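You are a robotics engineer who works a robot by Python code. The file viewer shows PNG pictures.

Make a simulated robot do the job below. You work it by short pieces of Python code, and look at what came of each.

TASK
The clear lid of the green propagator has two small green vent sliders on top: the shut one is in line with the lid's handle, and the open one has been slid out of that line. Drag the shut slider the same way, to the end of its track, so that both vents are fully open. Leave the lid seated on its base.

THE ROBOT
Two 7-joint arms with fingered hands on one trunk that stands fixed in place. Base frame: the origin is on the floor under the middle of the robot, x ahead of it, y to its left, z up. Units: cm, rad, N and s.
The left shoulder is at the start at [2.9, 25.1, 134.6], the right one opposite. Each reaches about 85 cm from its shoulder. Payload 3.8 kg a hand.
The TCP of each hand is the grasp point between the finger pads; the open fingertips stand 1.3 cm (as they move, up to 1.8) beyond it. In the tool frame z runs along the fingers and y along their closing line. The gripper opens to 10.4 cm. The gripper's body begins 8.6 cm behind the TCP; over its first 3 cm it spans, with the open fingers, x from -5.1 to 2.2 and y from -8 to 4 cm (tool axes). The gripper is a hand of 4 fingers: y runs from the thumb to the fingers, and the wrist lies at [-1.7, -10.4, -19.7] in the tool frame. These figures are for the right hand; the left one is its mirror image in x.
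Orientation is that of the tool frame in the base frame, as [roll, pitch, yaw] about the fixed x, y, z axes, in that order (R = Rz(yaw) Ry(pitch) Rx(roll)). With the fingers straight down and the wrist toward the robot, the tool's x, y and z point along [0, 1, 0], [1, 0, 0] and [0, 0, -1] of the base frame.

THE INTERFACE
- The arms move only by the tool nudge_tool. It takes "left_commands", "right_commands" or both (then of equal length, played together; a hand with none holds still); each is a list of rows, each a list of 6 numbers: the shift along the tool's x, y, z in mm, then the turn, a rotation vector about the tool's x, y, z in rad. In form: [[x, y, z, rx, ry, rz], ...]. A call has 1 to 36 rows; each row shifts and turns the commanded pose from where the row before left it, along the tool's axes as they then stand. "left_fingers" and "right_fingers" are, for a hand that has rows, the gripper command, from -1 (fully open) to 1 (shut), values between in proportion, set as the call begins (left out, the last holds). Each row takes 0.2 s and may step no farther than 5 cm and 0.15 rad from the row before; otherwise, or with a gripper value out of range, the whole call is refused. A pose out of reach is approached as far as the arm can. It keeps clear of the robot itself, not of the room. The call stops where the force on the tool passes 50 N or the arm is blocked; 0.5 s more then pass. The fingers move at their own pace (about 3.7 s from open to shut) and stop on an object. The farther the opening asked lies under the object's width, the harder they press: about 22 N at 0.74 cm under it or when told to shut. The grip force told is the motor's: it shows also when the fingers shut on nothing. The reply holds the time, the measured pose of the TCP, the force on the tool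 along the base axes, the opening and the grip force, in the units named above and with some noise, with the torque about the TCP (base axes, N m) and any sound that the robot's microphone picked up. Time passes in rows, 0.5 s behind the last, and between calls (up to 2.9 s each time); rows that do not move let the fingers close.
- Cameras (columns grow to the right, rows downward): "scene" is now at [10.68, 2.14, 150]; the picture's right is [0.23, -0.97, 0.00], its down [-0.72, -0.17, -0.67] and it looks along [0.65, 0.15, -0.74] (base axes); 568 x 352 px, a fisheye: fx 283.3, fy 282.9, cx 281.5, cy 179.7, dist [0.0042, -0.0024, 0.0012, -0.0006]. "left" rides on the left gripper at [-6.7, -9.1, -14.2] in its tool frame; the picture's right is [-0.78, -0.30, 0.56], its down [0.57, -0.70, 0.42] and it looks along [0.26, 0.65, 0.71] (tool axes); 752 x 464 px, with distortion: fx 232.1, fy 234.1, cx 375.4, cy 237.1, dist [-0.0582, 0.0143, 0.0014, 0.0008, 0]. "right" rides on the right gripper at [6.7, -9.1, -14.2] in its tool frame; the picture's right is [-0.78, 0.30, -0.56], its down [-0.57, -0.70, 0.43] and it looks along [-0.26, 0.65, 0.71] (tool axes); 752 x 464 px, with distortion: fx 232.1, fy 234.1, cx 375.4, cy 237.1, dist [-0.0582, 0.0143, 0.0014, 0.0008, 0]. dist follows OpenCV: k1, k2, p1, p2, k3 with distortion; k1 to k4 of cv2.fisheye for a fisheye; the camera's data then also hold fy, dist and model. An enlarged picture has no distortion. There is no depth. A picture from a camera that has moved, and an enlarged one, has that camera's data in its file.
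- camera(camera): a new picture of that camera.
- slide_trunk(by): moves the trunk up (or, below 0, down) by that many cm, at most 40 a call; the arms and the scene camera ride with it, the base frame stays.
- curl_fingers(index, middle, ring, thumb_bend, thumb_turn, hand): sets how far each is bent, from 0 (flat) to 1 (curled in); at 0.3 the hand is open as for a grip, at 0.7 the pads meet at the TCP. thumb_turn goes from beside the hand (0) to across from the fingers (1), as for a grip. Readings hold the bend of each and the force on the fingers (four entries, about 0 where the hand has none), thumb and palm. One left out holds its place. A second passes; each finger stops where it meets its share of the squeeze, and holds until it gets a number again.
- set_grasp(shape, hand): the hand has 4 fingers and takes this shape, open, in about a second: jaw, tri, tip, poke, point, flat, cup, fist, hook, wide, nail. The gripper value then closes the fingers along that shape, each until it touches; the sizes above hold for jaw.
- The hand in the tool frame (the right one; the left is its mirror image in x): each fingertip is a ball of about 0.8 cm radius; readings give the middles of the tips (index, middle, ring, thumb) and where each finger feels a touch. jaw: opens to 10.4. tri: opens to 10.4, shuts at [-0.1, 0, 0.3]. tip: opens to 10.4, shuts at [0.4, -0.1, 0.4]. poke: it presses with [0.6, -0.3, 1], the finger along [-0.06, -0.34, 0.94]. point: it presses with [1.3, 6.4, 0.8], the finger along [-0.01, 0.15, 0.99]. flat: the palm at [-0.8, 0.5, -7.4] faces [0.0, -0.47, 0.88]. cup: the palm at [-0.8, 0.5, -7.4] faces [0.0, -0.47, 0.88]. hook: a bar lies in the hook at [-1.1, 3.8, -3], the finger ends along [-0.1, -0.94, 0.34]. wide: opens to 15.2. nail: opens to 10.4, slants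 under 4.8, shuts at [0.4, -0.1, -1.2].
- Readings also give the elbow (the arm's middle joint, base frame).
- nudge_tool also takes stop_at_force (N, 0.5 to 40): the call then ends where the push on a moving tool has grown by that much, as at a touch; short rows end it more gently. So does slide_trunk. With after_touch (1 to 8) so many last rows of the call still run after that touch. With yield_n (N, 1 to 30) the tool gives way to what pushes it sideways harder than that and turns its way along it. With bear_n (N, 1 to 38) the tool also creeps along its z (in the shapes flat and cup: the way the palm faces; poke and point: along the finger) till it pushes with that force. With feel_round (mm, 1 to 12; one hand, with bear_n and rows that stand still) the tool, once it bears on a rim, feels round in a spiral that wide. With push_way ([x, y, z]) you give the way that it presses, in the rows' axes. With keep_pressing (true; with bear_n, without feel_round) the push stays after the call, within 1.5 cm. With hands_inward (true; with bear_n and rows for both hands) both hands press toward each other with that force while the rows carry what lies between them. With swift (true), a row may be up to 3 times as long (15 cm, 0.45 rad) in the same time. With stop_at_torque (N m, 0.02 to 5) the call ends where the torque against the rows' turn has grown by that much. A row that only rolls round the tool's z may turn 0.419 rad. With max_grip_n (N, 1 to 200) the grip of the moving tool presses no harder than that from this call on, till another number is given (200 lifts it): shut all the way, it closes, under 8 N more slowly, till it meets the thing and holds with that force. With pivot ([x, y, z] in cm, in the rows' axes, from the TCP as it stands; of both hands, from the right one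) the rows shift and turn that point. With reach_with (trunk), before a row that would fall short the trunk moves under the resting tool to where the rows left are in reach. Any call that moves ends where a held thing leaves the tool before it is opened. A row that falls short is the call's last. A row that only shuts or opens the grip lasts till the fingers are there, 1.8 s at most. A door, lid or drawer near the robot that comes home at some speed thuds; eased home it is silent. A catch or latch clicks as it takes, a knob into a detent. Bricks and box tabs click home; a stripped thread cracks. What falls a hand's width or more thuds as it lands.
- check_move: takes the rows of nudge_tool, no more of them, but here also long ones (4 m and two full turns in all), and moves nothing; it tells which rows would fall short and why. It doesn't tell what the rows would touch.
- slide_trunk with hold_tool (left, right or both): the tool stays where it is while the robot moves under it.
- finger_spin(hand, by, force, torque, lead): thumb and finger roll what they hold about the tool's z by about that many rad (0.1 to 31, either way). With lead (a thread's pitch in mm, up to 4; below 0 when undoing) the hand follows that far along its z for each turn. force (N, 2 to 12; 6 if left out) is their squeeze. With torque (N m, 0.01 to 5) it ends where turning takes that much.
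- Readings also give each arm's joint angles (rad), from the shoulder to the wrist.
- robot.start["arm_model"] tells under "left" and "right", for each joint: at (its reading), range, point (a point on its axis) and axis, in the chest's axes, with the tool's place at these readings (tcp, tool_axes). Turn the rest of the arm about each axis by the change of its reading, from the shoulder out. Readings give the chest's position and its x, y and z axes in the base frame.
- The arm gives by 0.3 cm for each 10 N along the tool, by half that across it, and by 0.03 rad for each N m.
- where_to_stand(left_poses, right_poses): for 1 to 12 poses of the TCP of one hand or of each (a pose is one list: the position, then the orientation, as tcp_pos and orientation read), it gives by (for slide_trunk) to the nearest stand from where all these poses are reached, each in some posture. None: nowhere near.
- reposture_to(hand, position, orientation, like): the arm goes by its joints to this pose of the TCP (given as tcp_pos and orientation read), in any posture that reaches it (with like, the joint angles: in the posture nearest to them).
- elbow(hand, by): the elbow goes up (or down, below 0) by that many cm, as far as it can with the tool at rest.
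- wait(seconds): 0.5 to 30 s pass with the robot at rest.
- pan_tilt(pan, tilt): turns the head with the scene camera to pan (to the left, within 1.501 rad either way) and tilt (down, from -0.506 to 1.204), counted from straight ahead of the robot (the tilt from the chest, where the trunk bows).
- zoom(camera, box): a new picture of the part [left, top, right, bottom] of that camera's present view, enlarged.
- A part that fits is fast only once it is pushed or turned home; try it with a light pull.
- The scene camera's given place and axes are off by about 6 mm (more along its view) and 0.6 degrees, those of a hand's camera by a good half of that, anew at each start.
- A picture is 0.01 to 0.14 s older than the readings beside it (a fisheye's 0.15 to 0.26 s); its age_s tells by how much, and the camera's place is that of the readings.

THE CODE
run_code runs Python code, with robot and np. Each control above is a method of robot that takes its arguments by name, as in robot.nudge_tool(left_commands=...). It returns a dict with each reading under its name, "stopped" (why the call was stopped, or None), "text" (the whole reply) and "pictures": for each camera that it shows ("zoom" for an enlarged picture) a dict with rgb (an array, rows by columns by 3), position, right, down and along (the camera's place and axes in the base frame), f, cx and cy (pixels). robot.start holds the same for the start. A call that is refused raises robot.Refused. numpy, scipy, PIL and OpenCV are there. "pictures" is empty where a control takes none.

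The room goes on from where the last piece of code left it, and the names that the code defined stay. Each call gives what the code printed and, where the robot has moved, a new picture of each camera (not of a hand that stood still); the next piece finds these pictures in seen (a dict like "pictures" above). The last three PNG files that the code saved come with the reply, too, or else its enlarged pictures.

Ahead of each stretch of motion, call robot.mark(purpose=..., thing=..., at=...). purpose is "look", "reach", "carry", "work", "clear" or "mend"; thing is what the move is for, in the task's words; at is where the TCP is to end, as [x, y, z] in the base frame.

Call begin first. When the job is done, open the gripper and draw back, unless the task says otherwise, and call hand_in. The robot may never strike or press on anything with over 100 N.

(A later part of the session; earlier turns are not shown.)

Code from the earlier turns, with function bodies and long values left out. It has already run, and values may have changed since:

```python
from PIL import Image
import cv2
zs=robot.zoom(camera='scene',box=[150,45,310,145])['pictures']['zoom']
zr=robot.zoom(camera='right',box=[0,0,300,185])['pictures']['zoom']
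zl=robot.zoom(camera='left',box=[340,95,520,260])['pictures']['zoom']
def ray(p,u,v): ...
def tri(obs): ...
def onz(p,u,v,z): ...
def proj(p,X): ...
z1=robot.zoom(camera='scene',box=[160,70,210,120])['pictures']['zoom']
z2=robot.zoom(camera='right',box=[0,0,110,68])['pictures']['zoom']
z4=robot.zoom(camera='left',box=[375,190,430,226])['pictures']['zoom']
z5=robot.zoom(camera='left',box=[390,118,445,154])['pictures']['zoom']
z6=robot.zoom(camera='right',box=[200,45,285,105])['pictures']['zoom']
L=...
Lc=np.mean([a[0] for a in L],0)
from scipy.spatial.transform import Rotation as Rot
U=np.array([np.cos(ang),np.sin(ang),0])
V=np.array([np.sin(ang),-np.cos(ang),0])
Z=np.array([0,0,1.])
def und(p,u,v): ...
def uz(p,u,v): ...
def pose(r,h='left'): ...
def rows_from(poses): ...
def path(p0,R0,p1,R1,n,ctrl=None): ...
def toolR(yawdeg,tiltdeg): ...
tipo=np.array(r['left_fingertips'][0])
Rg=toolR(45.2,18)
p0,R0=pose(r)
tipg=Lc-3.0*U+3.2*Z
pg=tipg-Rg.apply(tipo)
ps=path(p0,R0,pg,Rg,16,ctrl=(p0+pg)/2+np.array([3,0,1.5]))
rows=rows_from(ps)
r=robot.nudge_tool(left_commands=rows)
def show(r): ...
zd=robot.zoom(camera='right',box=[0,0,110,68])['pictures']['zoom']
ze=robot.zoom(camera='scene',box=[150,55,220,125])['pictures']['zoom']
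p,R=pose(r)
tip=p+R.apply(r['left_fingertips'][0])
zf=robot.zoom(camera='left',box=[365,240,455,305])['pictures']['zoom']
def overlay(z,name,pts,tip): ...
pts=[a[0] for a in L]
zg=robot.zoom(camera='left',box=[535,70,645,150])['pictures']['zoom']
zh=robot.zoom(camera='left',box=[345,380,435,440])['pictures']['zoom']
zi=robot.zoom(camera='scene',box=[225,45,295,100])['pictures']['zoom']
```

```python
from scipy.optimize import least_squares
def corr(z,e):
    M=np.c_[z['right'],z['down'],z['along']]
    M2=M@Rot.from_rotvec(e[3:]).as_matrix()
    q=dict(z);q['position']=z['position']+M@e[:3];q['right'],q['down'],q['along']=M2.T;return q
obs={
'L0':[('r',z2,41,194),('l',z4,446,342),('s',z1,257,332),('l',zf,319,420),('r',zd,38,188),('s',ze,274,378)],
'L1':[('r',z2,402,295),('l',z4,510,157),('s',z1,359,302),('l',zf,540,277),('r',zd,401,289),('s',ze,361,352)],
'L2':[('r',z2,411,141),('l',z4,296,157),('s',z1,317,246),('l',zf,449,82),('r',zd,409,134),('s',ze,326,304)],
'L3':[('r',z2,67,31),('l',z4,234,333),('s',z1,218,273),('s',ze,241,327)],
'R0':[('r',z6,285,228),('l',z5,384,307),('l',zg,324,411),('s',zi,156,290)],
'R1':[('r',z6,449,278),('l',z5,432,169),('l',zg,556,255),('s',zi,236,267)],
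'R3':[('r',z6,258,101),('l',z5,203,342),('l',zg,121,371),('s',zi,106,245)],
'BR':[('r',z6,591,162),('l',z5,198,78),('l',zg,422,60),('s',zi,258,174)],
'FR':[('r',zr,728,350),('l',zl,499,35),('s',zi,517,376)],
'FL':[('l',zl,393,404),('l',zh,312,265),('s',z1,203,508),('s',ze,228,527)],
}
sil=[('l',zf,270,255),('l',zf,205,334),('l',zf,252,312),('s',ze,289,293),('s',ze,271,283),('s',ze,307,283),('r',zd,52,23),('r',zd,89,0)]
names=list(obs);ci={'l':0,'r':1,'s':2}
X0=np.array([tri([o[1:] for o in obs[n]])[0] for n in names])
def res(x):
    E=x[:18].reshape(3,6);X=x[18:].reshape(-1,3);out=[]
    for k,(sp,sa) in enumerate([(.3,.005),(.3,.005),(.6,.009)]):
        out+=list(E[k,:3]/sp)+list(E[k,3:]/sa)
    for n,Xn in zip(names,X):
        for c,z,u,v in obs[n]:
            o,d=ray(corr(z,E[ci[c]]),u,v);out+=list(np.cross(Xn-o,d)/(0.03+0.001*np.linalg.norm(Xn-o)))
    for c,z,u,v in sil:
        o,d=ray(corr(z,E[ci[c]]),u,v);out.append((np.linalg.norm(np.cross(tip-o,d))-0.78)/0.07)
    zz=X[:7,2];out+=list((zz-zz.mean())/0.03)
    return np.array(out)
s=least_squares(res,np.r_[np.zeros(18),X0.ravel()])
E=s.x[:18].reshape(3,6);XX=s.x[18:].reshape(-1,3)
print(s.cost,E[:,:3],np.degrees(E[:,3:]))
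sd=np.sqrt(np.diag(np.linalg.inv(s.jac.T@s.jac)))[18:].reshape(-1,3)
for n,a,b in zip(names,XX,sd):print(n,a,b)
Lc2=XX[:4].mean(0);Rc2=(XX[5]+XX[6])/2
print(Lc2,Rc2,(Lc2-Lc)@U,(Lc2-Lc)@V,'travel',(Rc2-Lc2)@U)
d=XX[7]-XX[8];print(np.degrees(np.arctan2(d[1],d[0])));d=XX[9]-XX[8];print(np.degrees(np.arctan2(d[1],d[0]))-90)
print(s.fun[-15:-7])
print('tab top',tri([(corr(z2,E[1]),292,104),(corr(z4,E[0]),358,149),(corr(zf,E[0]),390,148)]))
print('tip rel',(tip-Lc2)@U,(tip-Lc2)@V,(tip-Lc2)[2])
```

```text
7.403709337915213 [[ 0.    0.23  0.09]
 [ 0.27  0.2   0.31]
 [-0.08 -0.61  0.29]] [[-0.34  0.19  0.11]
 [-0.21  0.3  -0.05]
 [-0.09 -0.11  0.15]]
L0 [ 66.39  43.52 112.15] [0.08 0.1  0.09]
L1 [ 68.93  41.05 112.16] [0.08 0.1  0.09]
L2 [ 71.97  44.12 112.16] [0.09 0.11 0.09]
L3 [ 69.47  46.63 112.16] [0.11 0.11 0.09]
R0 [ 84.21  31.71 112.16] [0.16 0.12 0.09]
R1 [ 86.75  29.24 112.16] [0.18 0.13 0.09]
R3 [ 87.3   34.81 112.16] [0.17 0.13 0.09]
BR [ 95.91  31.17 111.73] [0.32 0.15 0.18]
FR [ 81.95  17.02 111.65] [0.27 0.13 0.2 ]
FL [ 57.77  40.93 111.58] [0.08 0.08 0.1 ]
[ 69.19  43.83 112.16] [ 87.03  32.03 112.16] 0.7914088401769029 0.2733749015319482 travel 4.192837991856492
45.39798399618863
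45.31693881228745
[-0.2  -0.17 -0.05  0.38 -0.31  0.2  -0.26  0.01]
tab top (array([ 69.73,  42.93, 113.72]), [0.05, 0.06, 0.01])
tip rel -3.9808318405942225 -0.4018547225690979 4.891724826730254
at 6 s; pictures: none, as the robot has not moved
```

```python
Lc=Lc2.copy()
def tipof(r):
    p,R=pose(r);return p+R.apply(r['left_fingertips'][0])
dlt=(Lc-1.9*U+1.2*Z)-tipof(r)
p,R=pose(r)
rows=rows_from(path(p,Rg,p+dlt,Rg,8))
robot.mark(purpose='reach',thing='shut vent slider',at=[float(x) for x in p+dlt])
r=robot.nudge_tool(left_commands=rows,stop_at_force=4)
show(r)
zf2=robot.zoom(camera='left',box=[345,235,445,320])['pictures']['zoom']
zd2=robot.zoom(camera='right',box=[0,0,110,68])['pictures']['zoom']
ze2=robot.zoom(camera='scene',box=[160,70,210,120])['pictures']['zoom']
overlay(corr(zf2,E[0]),'o1.png',XX[:4],tipof(r));overlay(corr(zd2,E[1]),'o2.png',XX[:4],tipof(r));overlay(corr(ze2,E[2]),'o3.png',XX[:4],tipof(r))
```

```text
stopped None tip [ 67.92  42.53 113.32] rel uvz [-1.82  0.02  1.16]
F uvz [ 0.28  0.14 -0.2 ]
time: 8.1
left_tcp_pos: [67.4, 42.9, 113.64]
left_orientation: [2.827, 0.002, 2.356]
left_force: [0.3, 0.1, -0.2]
left_torque: [-0.01, 0.0, 0.01]
left_grip_width: 0.01
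left_gripper_force: 0.1
left_shape: poke
left_bend: [0.71, 0.93, 0.95, 1.0, 1.0]
left_finger forces: [0.0, 0.0, 0.1, 0.0, 0.0, 0.0]
left_fingertips: [[-0.63, 0.0, 0.34], [1.04, -0.42, -4.58], [3.01, -0.75, -5.5], [-0.77, -0.43, -4.05]]
left_joint angles: [1.056, 0.648, -0.792, 1.335, 0.15, -1.461, 1.148]
left_elbow: [27.23, 42.99, 122.57]
left joints allow a turn about the tool's z of: [1.92, -1.047]
trunk travel left (down, up): [-49.7, 25.9]
chest position: [1.39, 0.16, 134.75]
chest axes: [[0.9996, 0.0, -0.0275], [0.0, 1.0, -0.0009], [0.0275, 0.0009, 0.9996]]
head pan, tilt: [0.234, 0.834]
at 8 s; pictures: scene, left, o1.png, o2.png, o3.png
```

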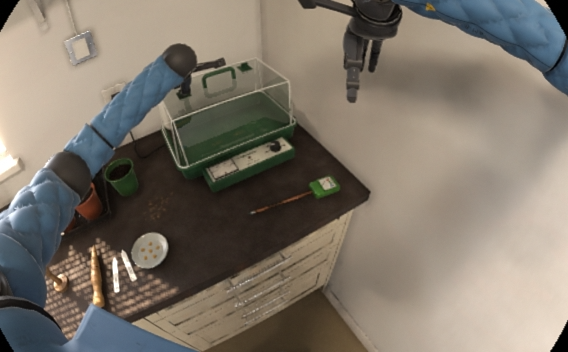

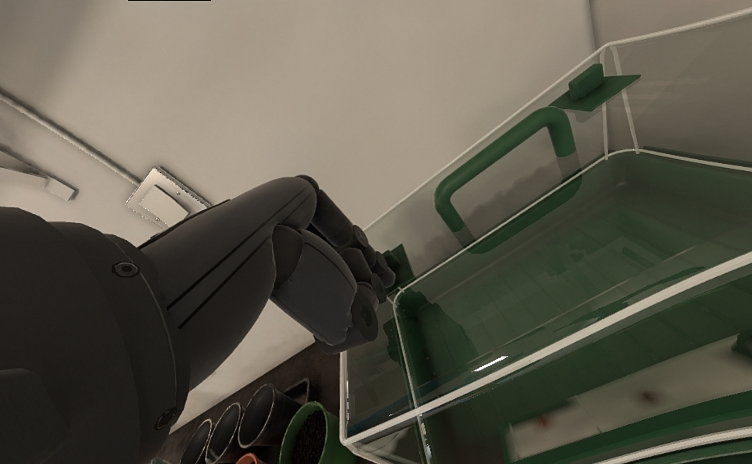

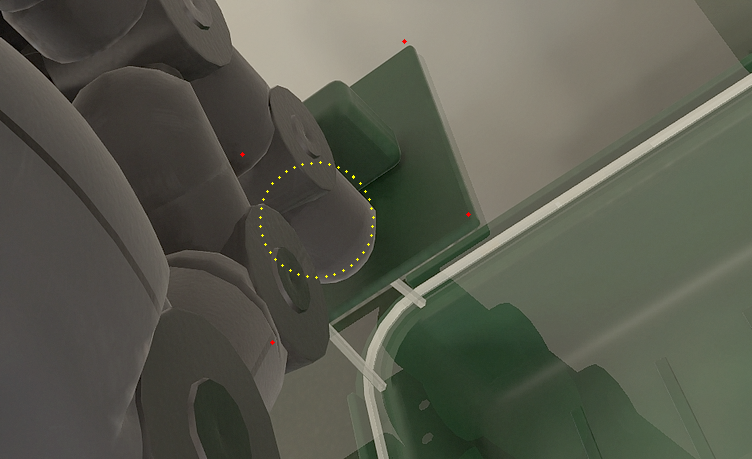

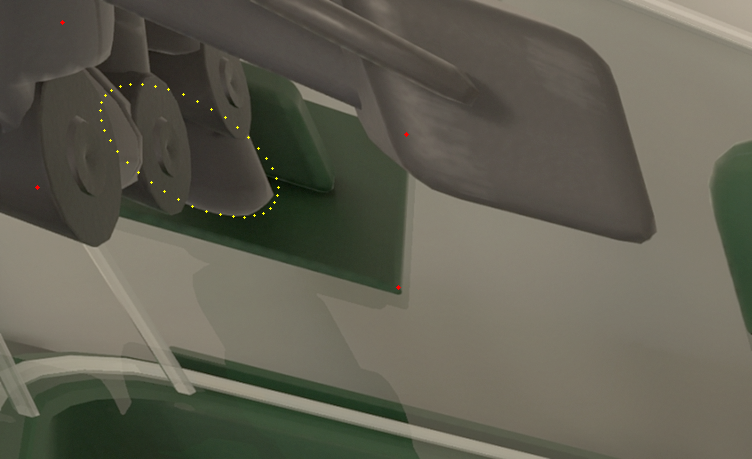

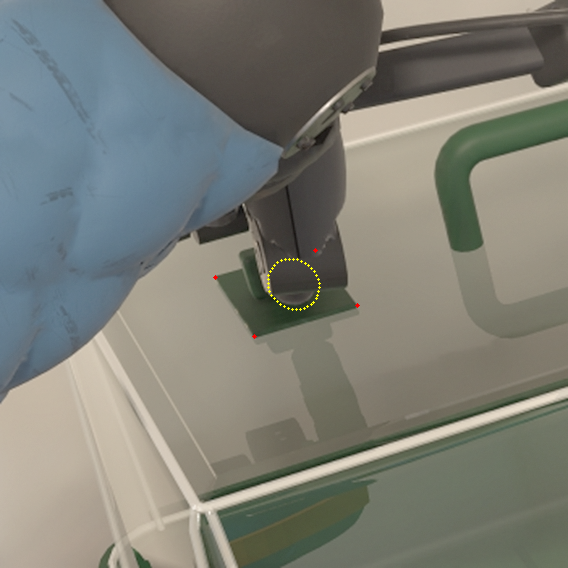

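```python
ang=np.radians(45.3);U=np.array([np.cos(ang),np.sin(ang),0]);V=np.array([np.sin(ang),-np.cos(ang),0])
steps=[2,3,3,4,4,4,4,4,4,4,4,3,2,2,1,1]
p,R=pose(r)
rows=[[*map(float,Rg.inv().apply(U*s_)),0,0,0] for s_ in steps]+[[0]*6]*2
robot.mark(purpose='work',thing='shut vent slider',at=[float(x) for x in p+U*sum(steps)/10])
r=robot.nudge_tool(left_commands=rows,stop_at_force=6)
show(r)
def look():
    global zf3,zd3,ze3
    zf3=robot.zoom(camera='left',box=[345,225,465,335])['pictures']['zoom']
    zd3=robot.zoom(camera='right',box=[0,0,300,185])['pictures']['zoom']
    ze3=robot.zoom(camera='scene',box=[160,70,210,120])['pictures']['zoom']
    pts=list(XX[:4]+4.2*U)+list(XX[4:])
    overlay(corr(zf3,E[0]),'o1.png',pts,tipof(r));overlay(corr(zd3,E[1]),'o2.png',pts,tipof(r));overlay(corr(ze3,E[2]),'o3.png',pts,tipof(r))
look()
```

```text
stopped None tip [ 71.31  46.02 113.32] rel uvz [ 3.05 -0.03  1.16]
F uvz [-1.06  0.07  0.  ]
time: 12.2
left_tcp_pos: [70.79, 46.39, 113.64]
left_orientation: [2.827, 0.004, 2.356]
left_force: [-0.7, -0.8, 0.0]
left_mean force: [-0.22, -0.83, -0.18]
left_torque: [0.02, 0.0, 0.0]
left_grip_width: 0.01
left_gripper_force: 0.1
left_shape: poke
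left_bend: [0.71, 0.93, 0.95, 1.0, 1.0]
left_finger forces: [0.8, 0.1, 0.0, 0.1, 0.0, 0.0]
left_fingertips: [[-0.63, 0.0, 0.34], [1.04, -0.42, -4.58], [3.01, -0.75, -5.5], [-0.77, -0.43, -4.05]]
left_touch: [[-0.29, 0.85, 0.42], -, -, -]
left_joint angles: [1.138, 0.592, -0.785, 1.072, 0.152, -1.295, 1.068]
left_elbow: [28.62, 41.18, 124.36]
left joints allow a turn about the tool's z of: [1.396, -0.698]
trunk travel left (down, up): [-49.7, 25.9]
chest position: [1.36, 0.14, 134.75]
chest axes: [[0.9996, 0.0, -0.0273], [0.0, 1.0, -0.0008], [0.0273, 0.0008, 0.9996]]
head pan, tilt: [0.234, 0.834]
at 12 s; pictures: scene, left, o1.png, o2.png, o3.png
```

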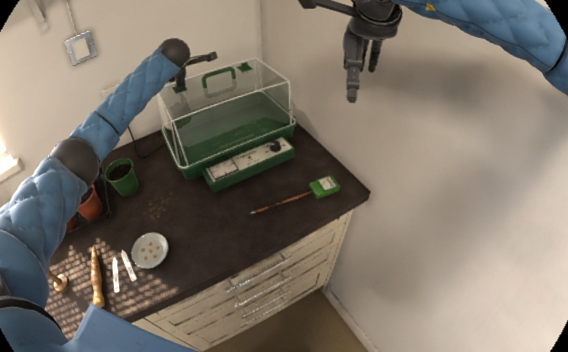

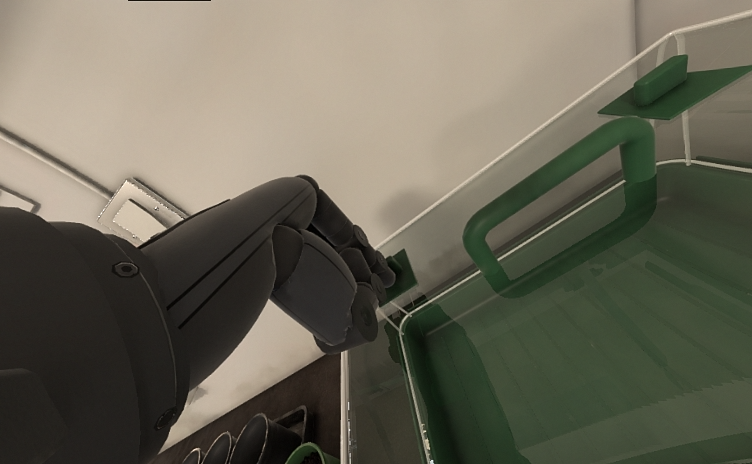

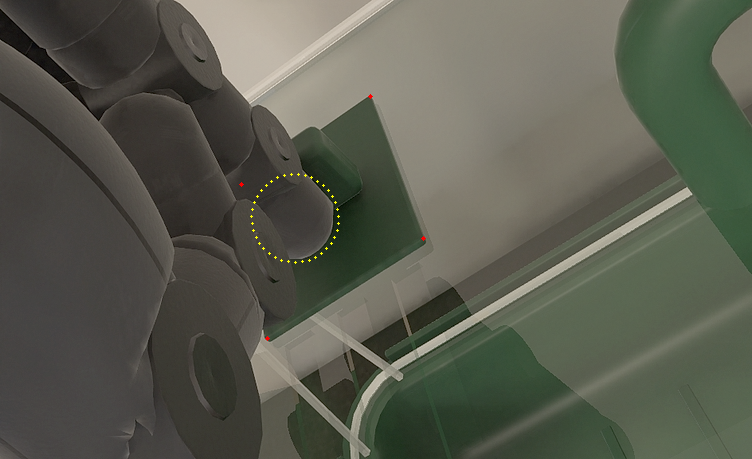

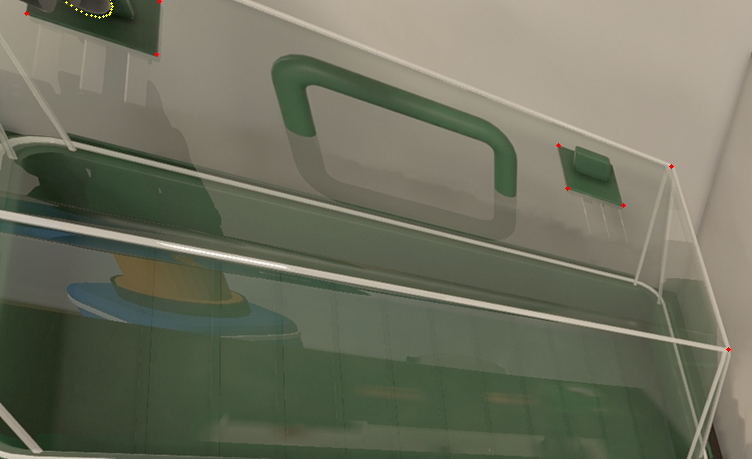

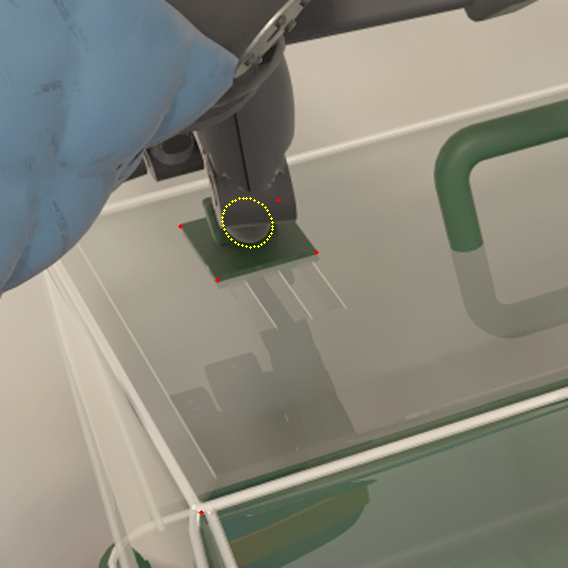

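```python
ze_prev=ze3;zd_prev=zd3
p,R=pose(r)
rows=[[*map(float,Rg.inv().apply(U*0.5)),0,0,0]]*3+[[0]*6]*2
robot.mark(purpose='work',thing='shut vent slider',at=[float(x) for x in p+U*0.15])
r=robot.nudge_tool(left_commands=rows,stop_at_force=2.5)
show(r);look()
```

```text
stopped None tip [ 71.48  46.04 113.35] rel uvz [3.18 0.07 1.19]
F uvz [-0.35  0.21 -0.3 ]
time: 13.3
left_tcp_pos: [71.01, 46.63, 113.73]
left_orientation: [2.829, 0.004, 2.358]
left_force: [-0.1, -0.4, -0.3]
left_mean force: [-0.12, 0.14, -0.57]
left_torque: [0.02, -0.01, -0.03]
left_grip_width: 0.01
left_gripper_force: 0.0
left_shape: poke
left_bend: [0.71, 0.93, 0.95, 1.0, 1.0]
left_finger forces: [0.0, 0.0, 0.0, 0.0, 0.0, 0.0]
left_fingertips: [[-0.75, -0.2, 0.34], [1.04, -0.42, -4.58], [3.01, -0.75, -5.5], [-0.77, -0.43, -4.05]]
left_joint angles: [1.141, 0.59, -0.785, 1.059, 0.152, -1.286, 1.065]
left_elbow: [29.02, 41.1, 124.53]
left joints allow a turn about the tool's z of: [1.396, -0.698]
trunk travel left (down, up): [-49.7, 25.9]
chest position: [1.4, 0.17, 134.75]
chest axes: [[0.9996, 0.0, -0.0276], [0.0, 1.0, -0.001], [0.0276, 0.001, 0.9996]]
head pan, tilt: [0.234, 0.834]
at 13 s; pictures: scene, o1.png, o2.png, o3.png
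```

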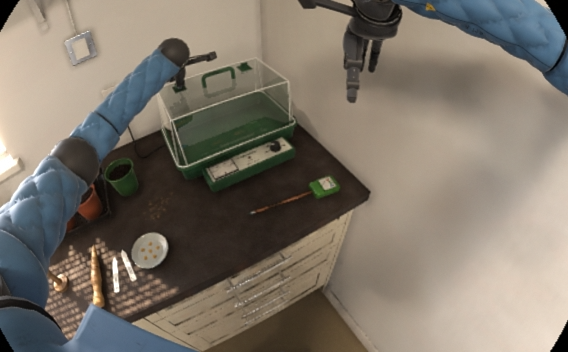

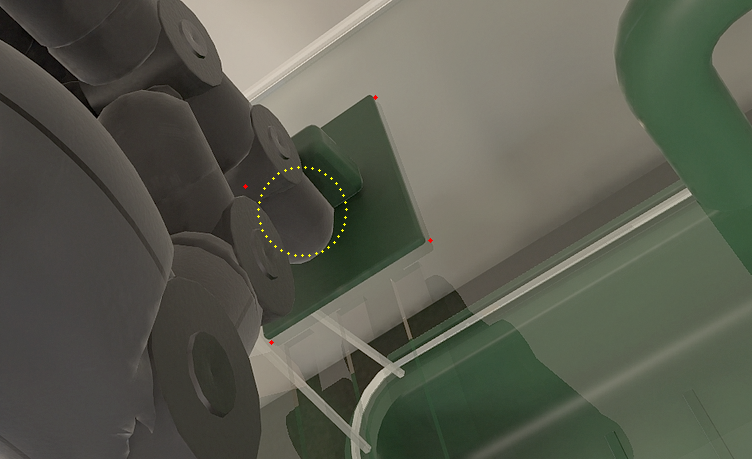

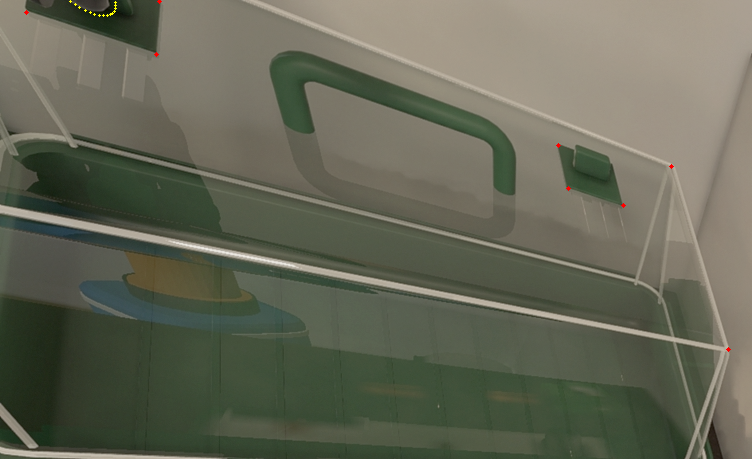

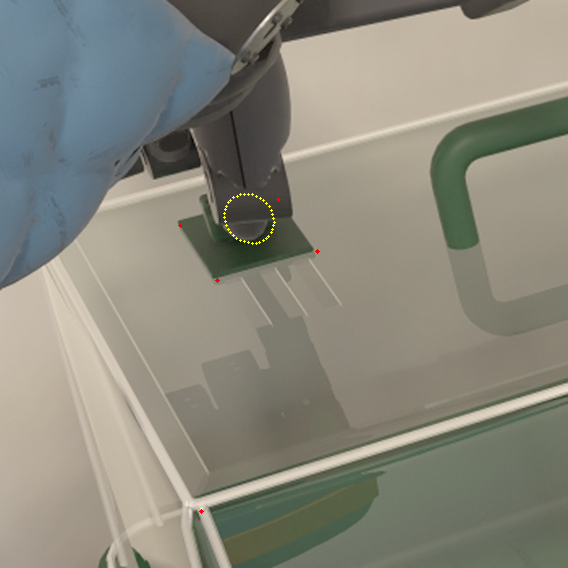

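```python
zs2=robot.zoom(camera='scene',box=[150,45,310,145])['pictures']['zoom']
zi2=robot.zoom(camera='scene',box=[225,45,295,100])['pictures']['zoom']
zj=robot.zoom(camera='scene',box=[150,115,230,190])['pictures']['zoom']
Image.fromarray(np.hstack([zs['rgb'],zs2['rgb']])).save('o1.png')
Image.fromarray(np.hstack([zi['rgb'],zi2['rgb']])).save('o2.png')
Image.fromarray(np.clip(255*(zj['rgb']/255.)**0.7,0,255).astype(np.uint8)).save('o3.png')
for z,pl,sl,fl in [(ze_prev,(317,252),(346,308),(203,508)),(ze3,(313,249),(341,305),(195,504))]:
    zc_=corr(z,E[2]);a=onz(zc_,*pl,112.16);b=onz(zc_,*sl,111.85);c=onz(zc_,*fl,111.58)
    print('plate-slot',(a-b)@U,'plate-corner',(a-c)@U,'corner',c)
zc_=corr(z1,E[2]);print('start plate-corner',(onz(zc_,359,302,112.16)-onz(zc_,203,508,111.58))@U)
```

```text
plate-slot 3.564789889377168 plate-corner 11.940551468842584 corner [ 57.94  40.96 111.58]
plate-slot 3.5548391418053824 plate-corner 11.85784990502732 corner [ 58.06  41.31 111.58]
start plate-corner 7.945096039415903
at 13 s; pictures: o1.png, o2.png, o3.png
```

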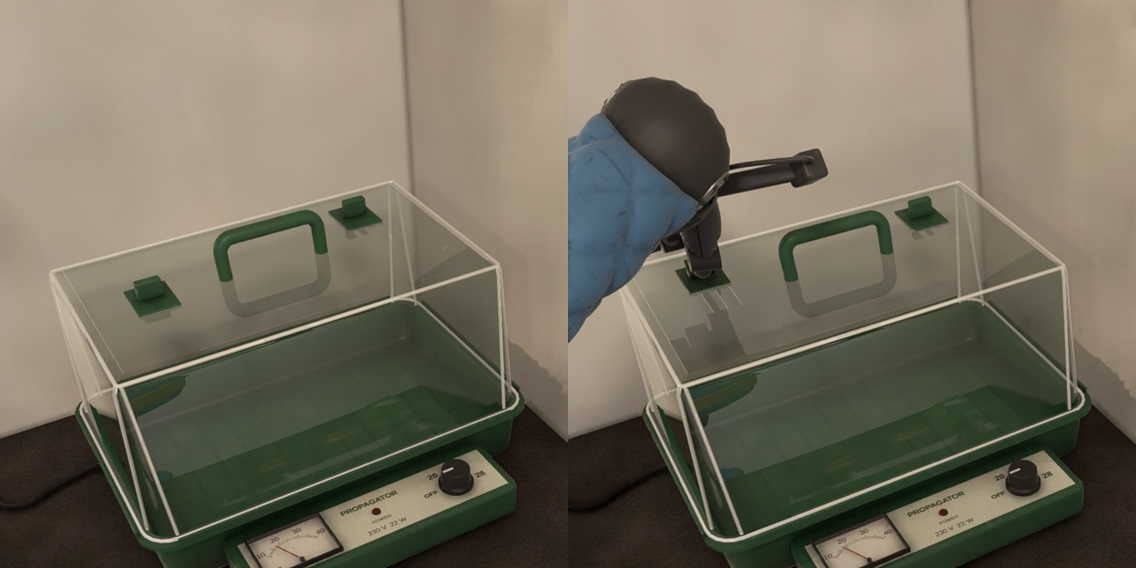

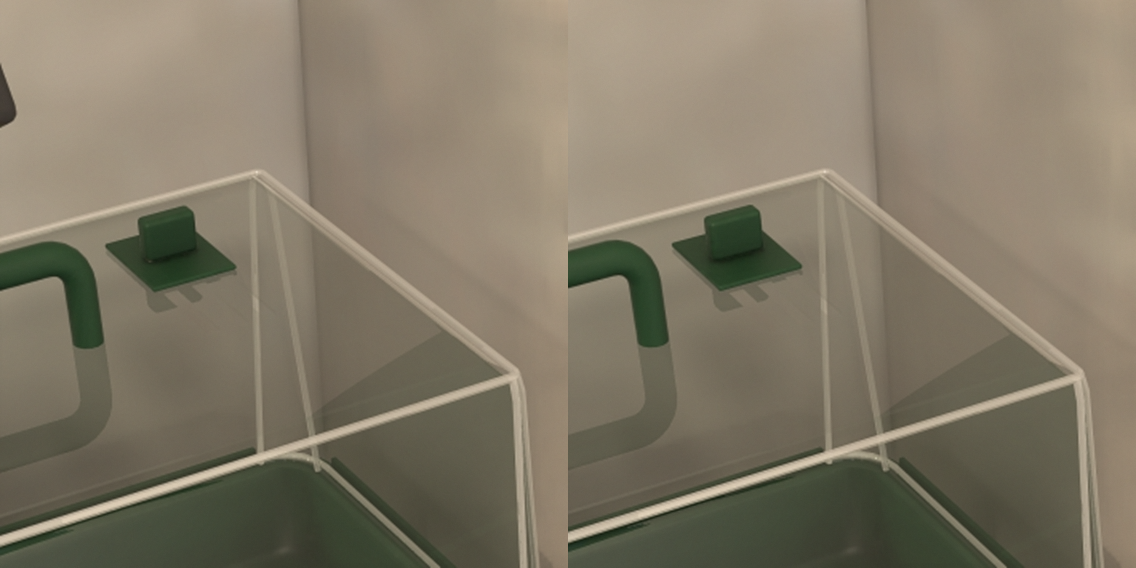

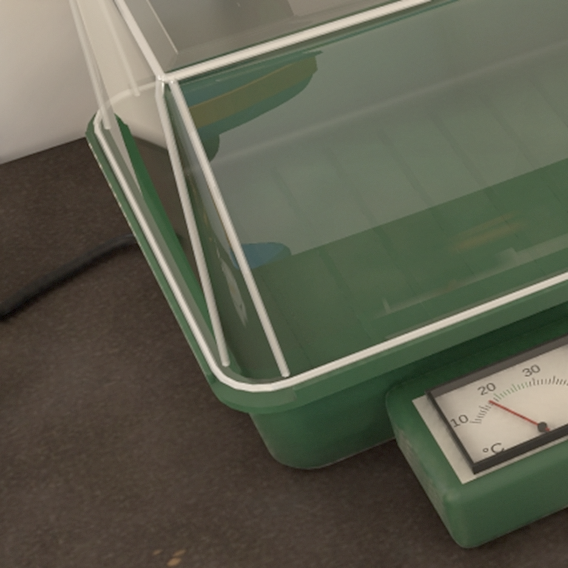

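```python
def rect(z,e,c,zp,half=(4.5,7.5),s=50):
    zc_=corr(z,e)
    vv,uu=np.meshgrid(np.arange(-half[0],half[0],1/s),np.arange(half[1],-half[1],-1/s))
    X=c[None,None,:]+uu[...,None]*U+vv[...,None]*V;X[...,2]=zp
    d=X-zc_['position'];w=d@zc_['along']
    mx=zc_['cx']+zc_['f']*(d@zc_['right'])/w;my=zc_['cy']+zc_['f']*(d@zc_['down'])/w
    im=cv2.remap(z['rgb'],mx.astype(np.float32),my.astype(np.float32),cv2.INTER_LINEAR)
    im=np.clip(255*(im/255.)**0.7,0,255).astype(np.uint8)
    for k in range(0,im.shape[0],s//2): im[k,:12]=(255,0,0)
    return im
a1=robot.zoom(camera='scene',box=[160,70,205,115])['pictures']['zoom']
a2=robot.zoom(camera='scene',box=[225,48,270,93])['pictures']['zoom']
b1=robot.zoom(camera='right',box=[0,0,110,68])['pictures']['zoom']
b2=robot.zoom(camera='right',box=[200,45,285,105])['pictures']['zoom']
c1=robot.zoom(camera='left',box=[345,215,475,335])['pictures']['zoom']
c2=robot.zoom(camera='left',box=[570,20,752,140])['pictures']['zoom']
cl=Lc+4.2*U;cr=cl+V*((Rc2-Lc)@V)
Image.fromarray(np.hstack([rect(a1,E[2],cl,112.16),rect(a2,E[2],cr,112.16),rect(z1,E[2],cl,112.16)])).save('o1.png')
Image.fromarray(np.hstack([rect(b1,E[1],cl,112.16),rect(b2,E[1],cr,112.16),rect(zd,E[1],cl,112.16)])).save('o2.png')
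Image.fromarray(np.hstack([rect(c1,E[0],cl,112.16),rect(c2,E[0],cr,112.16)])).save('o3.png')
```

```text
at 13 s; pictures: o1.png, o2.png, o3.png
```

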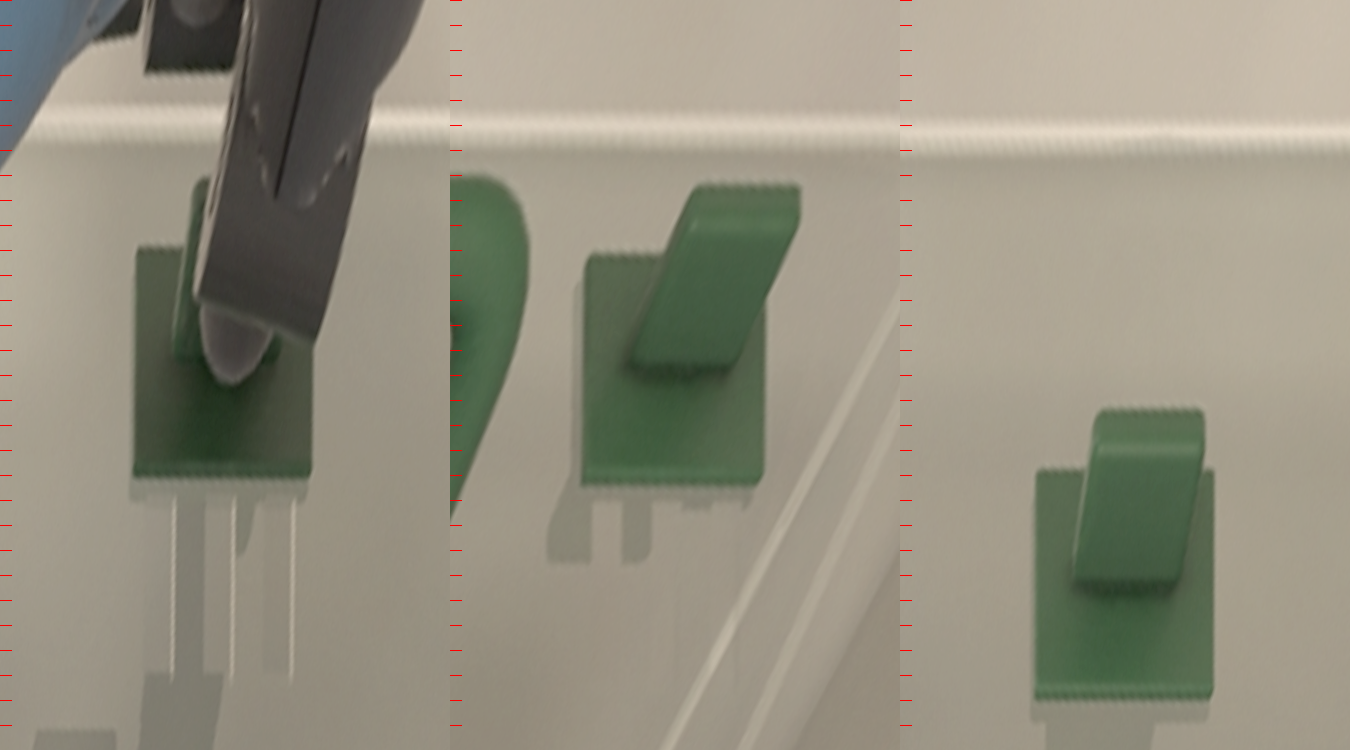

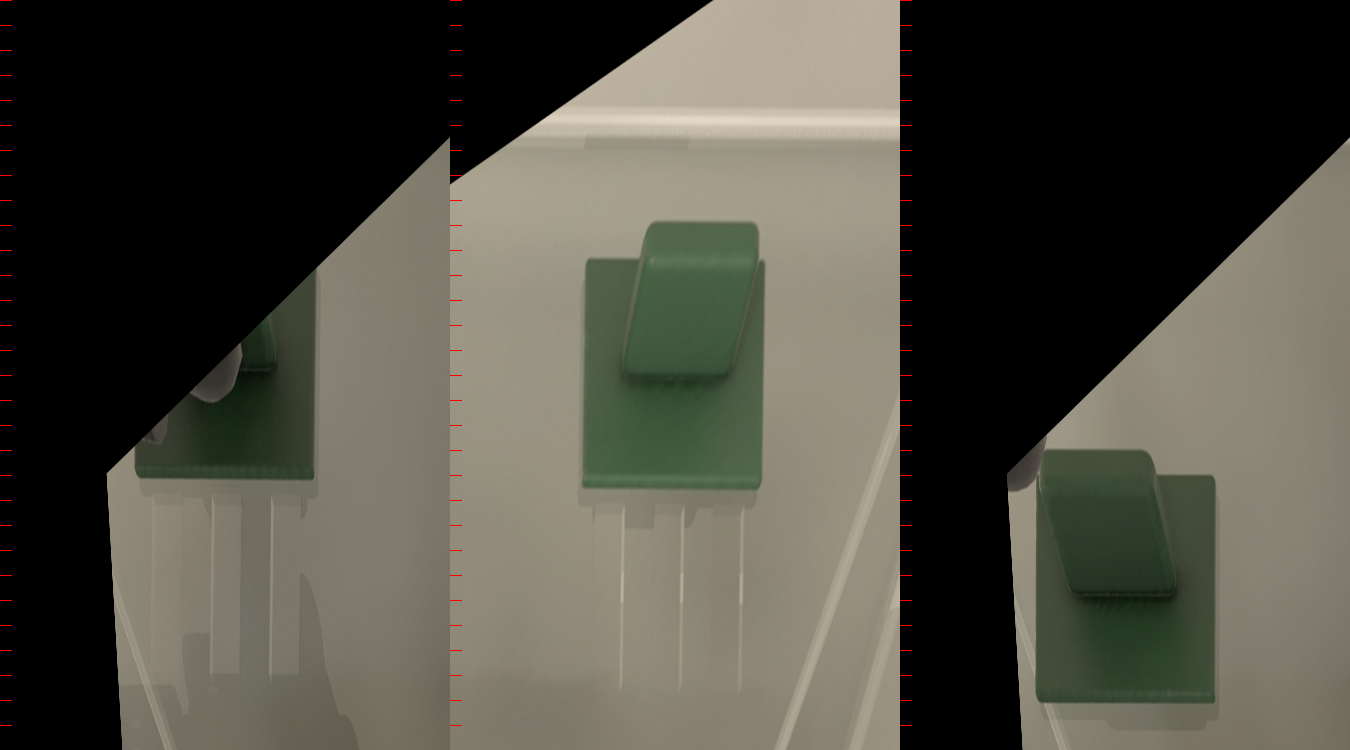

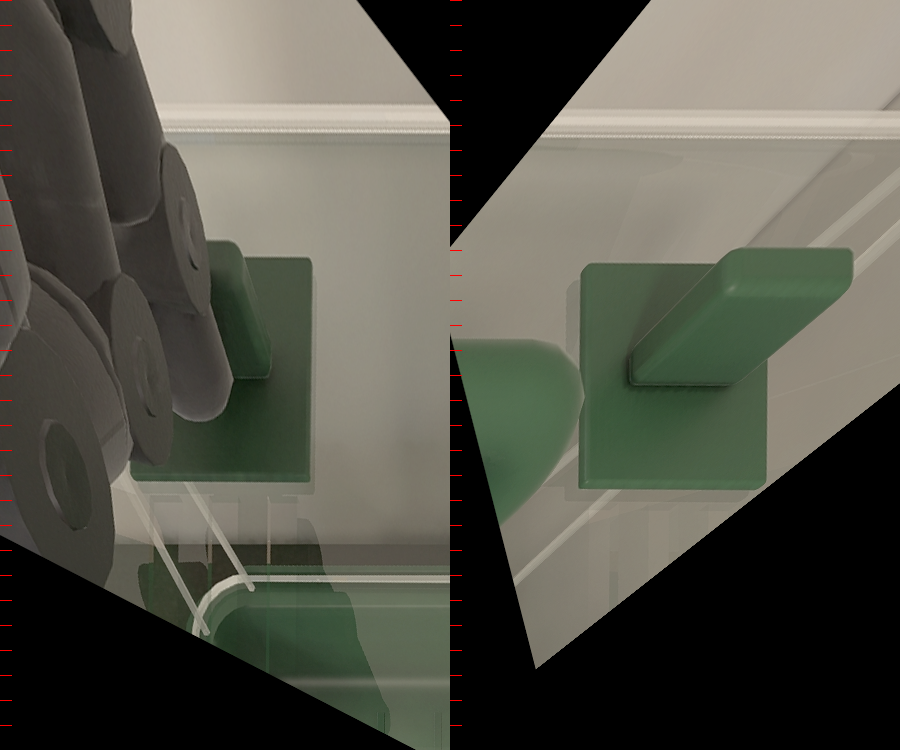

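```python
p,R=pose(r)
pe=p-14*U+13*Z
rows=rows_from(path(p,Rg,pe,Rg,11,ctrl=p-4*U+6*Z))
print(robot.check_move(left_commands=rows)['text'])
robot.mark(purpose='clear',thing='vent slider',at=[float(x) for x in pe])
r=robot.nudge_tool(left_commands=rows);print(r['stopped'])
if r['stopped'] is None:
    r=robot.set_grasp(shape='jaw',hand='left')
show(r)
a1=robot.zoom(camera='scene',box=[160,70,205,115])['pictures']['zoom']
a2=robot.zoom(camera='scene',box=[225,48,270,93])['pictures']['zoom']
zs3=robot.zoom(camera='scene',box=[150,55,310,190])['pictures']['zoom']
c3=robot.zoom(camera='left',box=[350,130,590,300])['pictures']['zoom']
Image.fromarray(np.hstack([rect(a1,E[2],cl,112.16),rect(a2,E[2],cr,112.16)])).save('o1.png')
Image.fromarray(zs3['rgb']).save('o2.png')
Image.fromarray(rect(c3,E[0],(cl+cr)/2,112.16,half=(16,8),s=30)).save('o3.png')
```

```text
every row is in reach
left fingertips at the last pose, as now bent (base frame): [[61.6, 36.1, 126.3], [59.0, 36.1, 130.9], [57.3, 37.1, 131.6], [60.4, 35.0, 130.3]]
None
stopped None tip [ 65.38  39.55 127.75] rel uvz [-5.72  0.3  15.59]
F uvz [ 0.5  -0.78  0.2 ]
time: 16.8
left_tcp_pos: [61.0, 36.77, 126.69]
left_orientation: [2.829, 0.004, 2.357]
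left_force: [-0.2, 0.9, 0.2]
left_torque: [0.0, -0.03, 0.0]
left_grip_width: 9.42
left_gripper_force: 0.1
left_shape: jaw
left_bend: [0.34, 0.33, 0.34, 0.35, 0.98]
left_finger forces: [0.0, 0.0, 0.0, 0.0, 0.1, 0.1]
left_fingertips: [[-1.14, 5.14, 0.55], [1.11, 5.62, 0.4], [3.47, 5.24, 0.14], [-0.03, -5.62, 0.22]]
left_joint angles: [1.216, 0.648, -0.752, 1.677, 0.223, -1.913, 1.089]
left_elbow: [28.59, 43.08, 126.53]
trunk travel left (down, up): [-49.7, 25.9]
chest position: [1.41, 0.15, 134.46]
chest axes: [[0.9996, 0.0, -0.0278], [0.0, 1.0, -0.0009], [0.0278, 0.0009, 0.9996]]
head pan, tilt: [0.234, 0.834]
at 17 s; pictures: scene, left, o1.png, o2.png, o3.png
```

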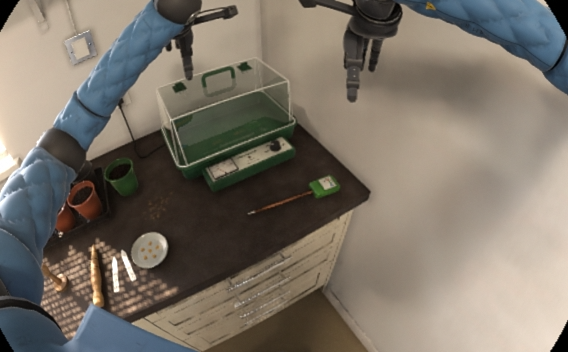

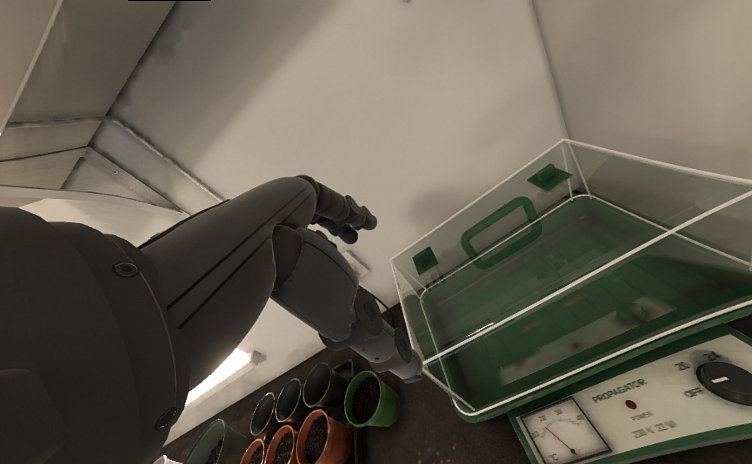

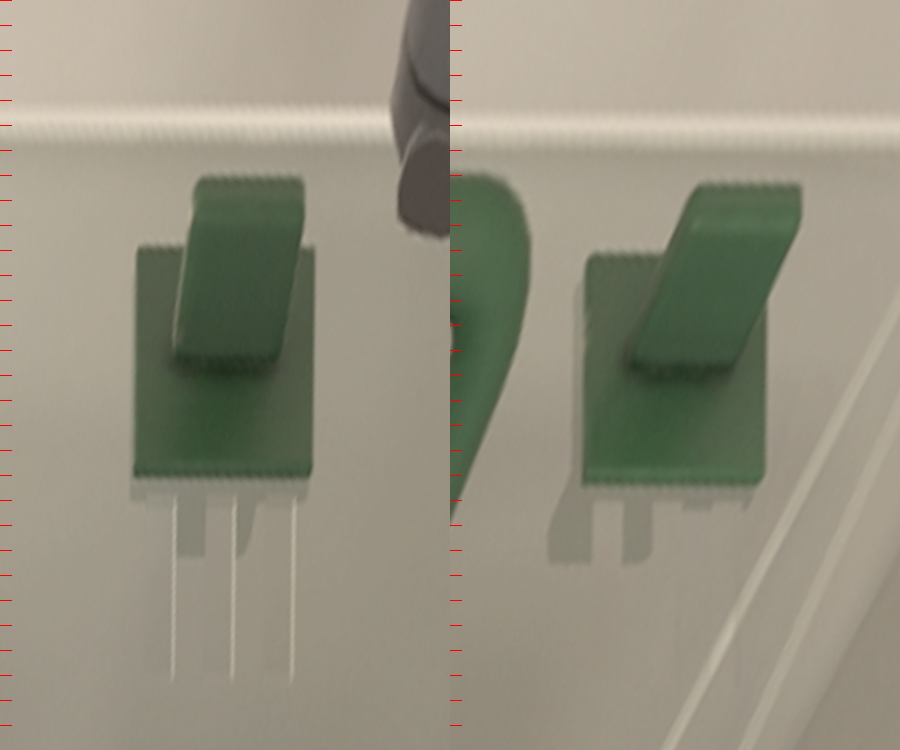

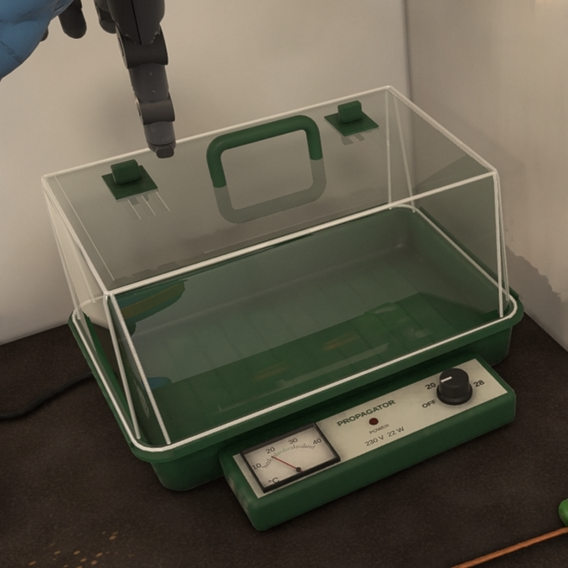

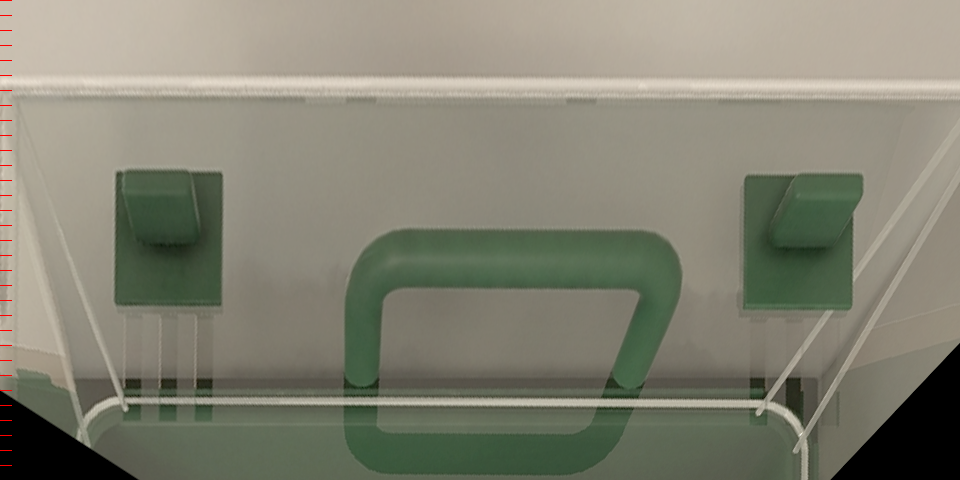

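Request:
hand_in()

```text
Handed in.
```

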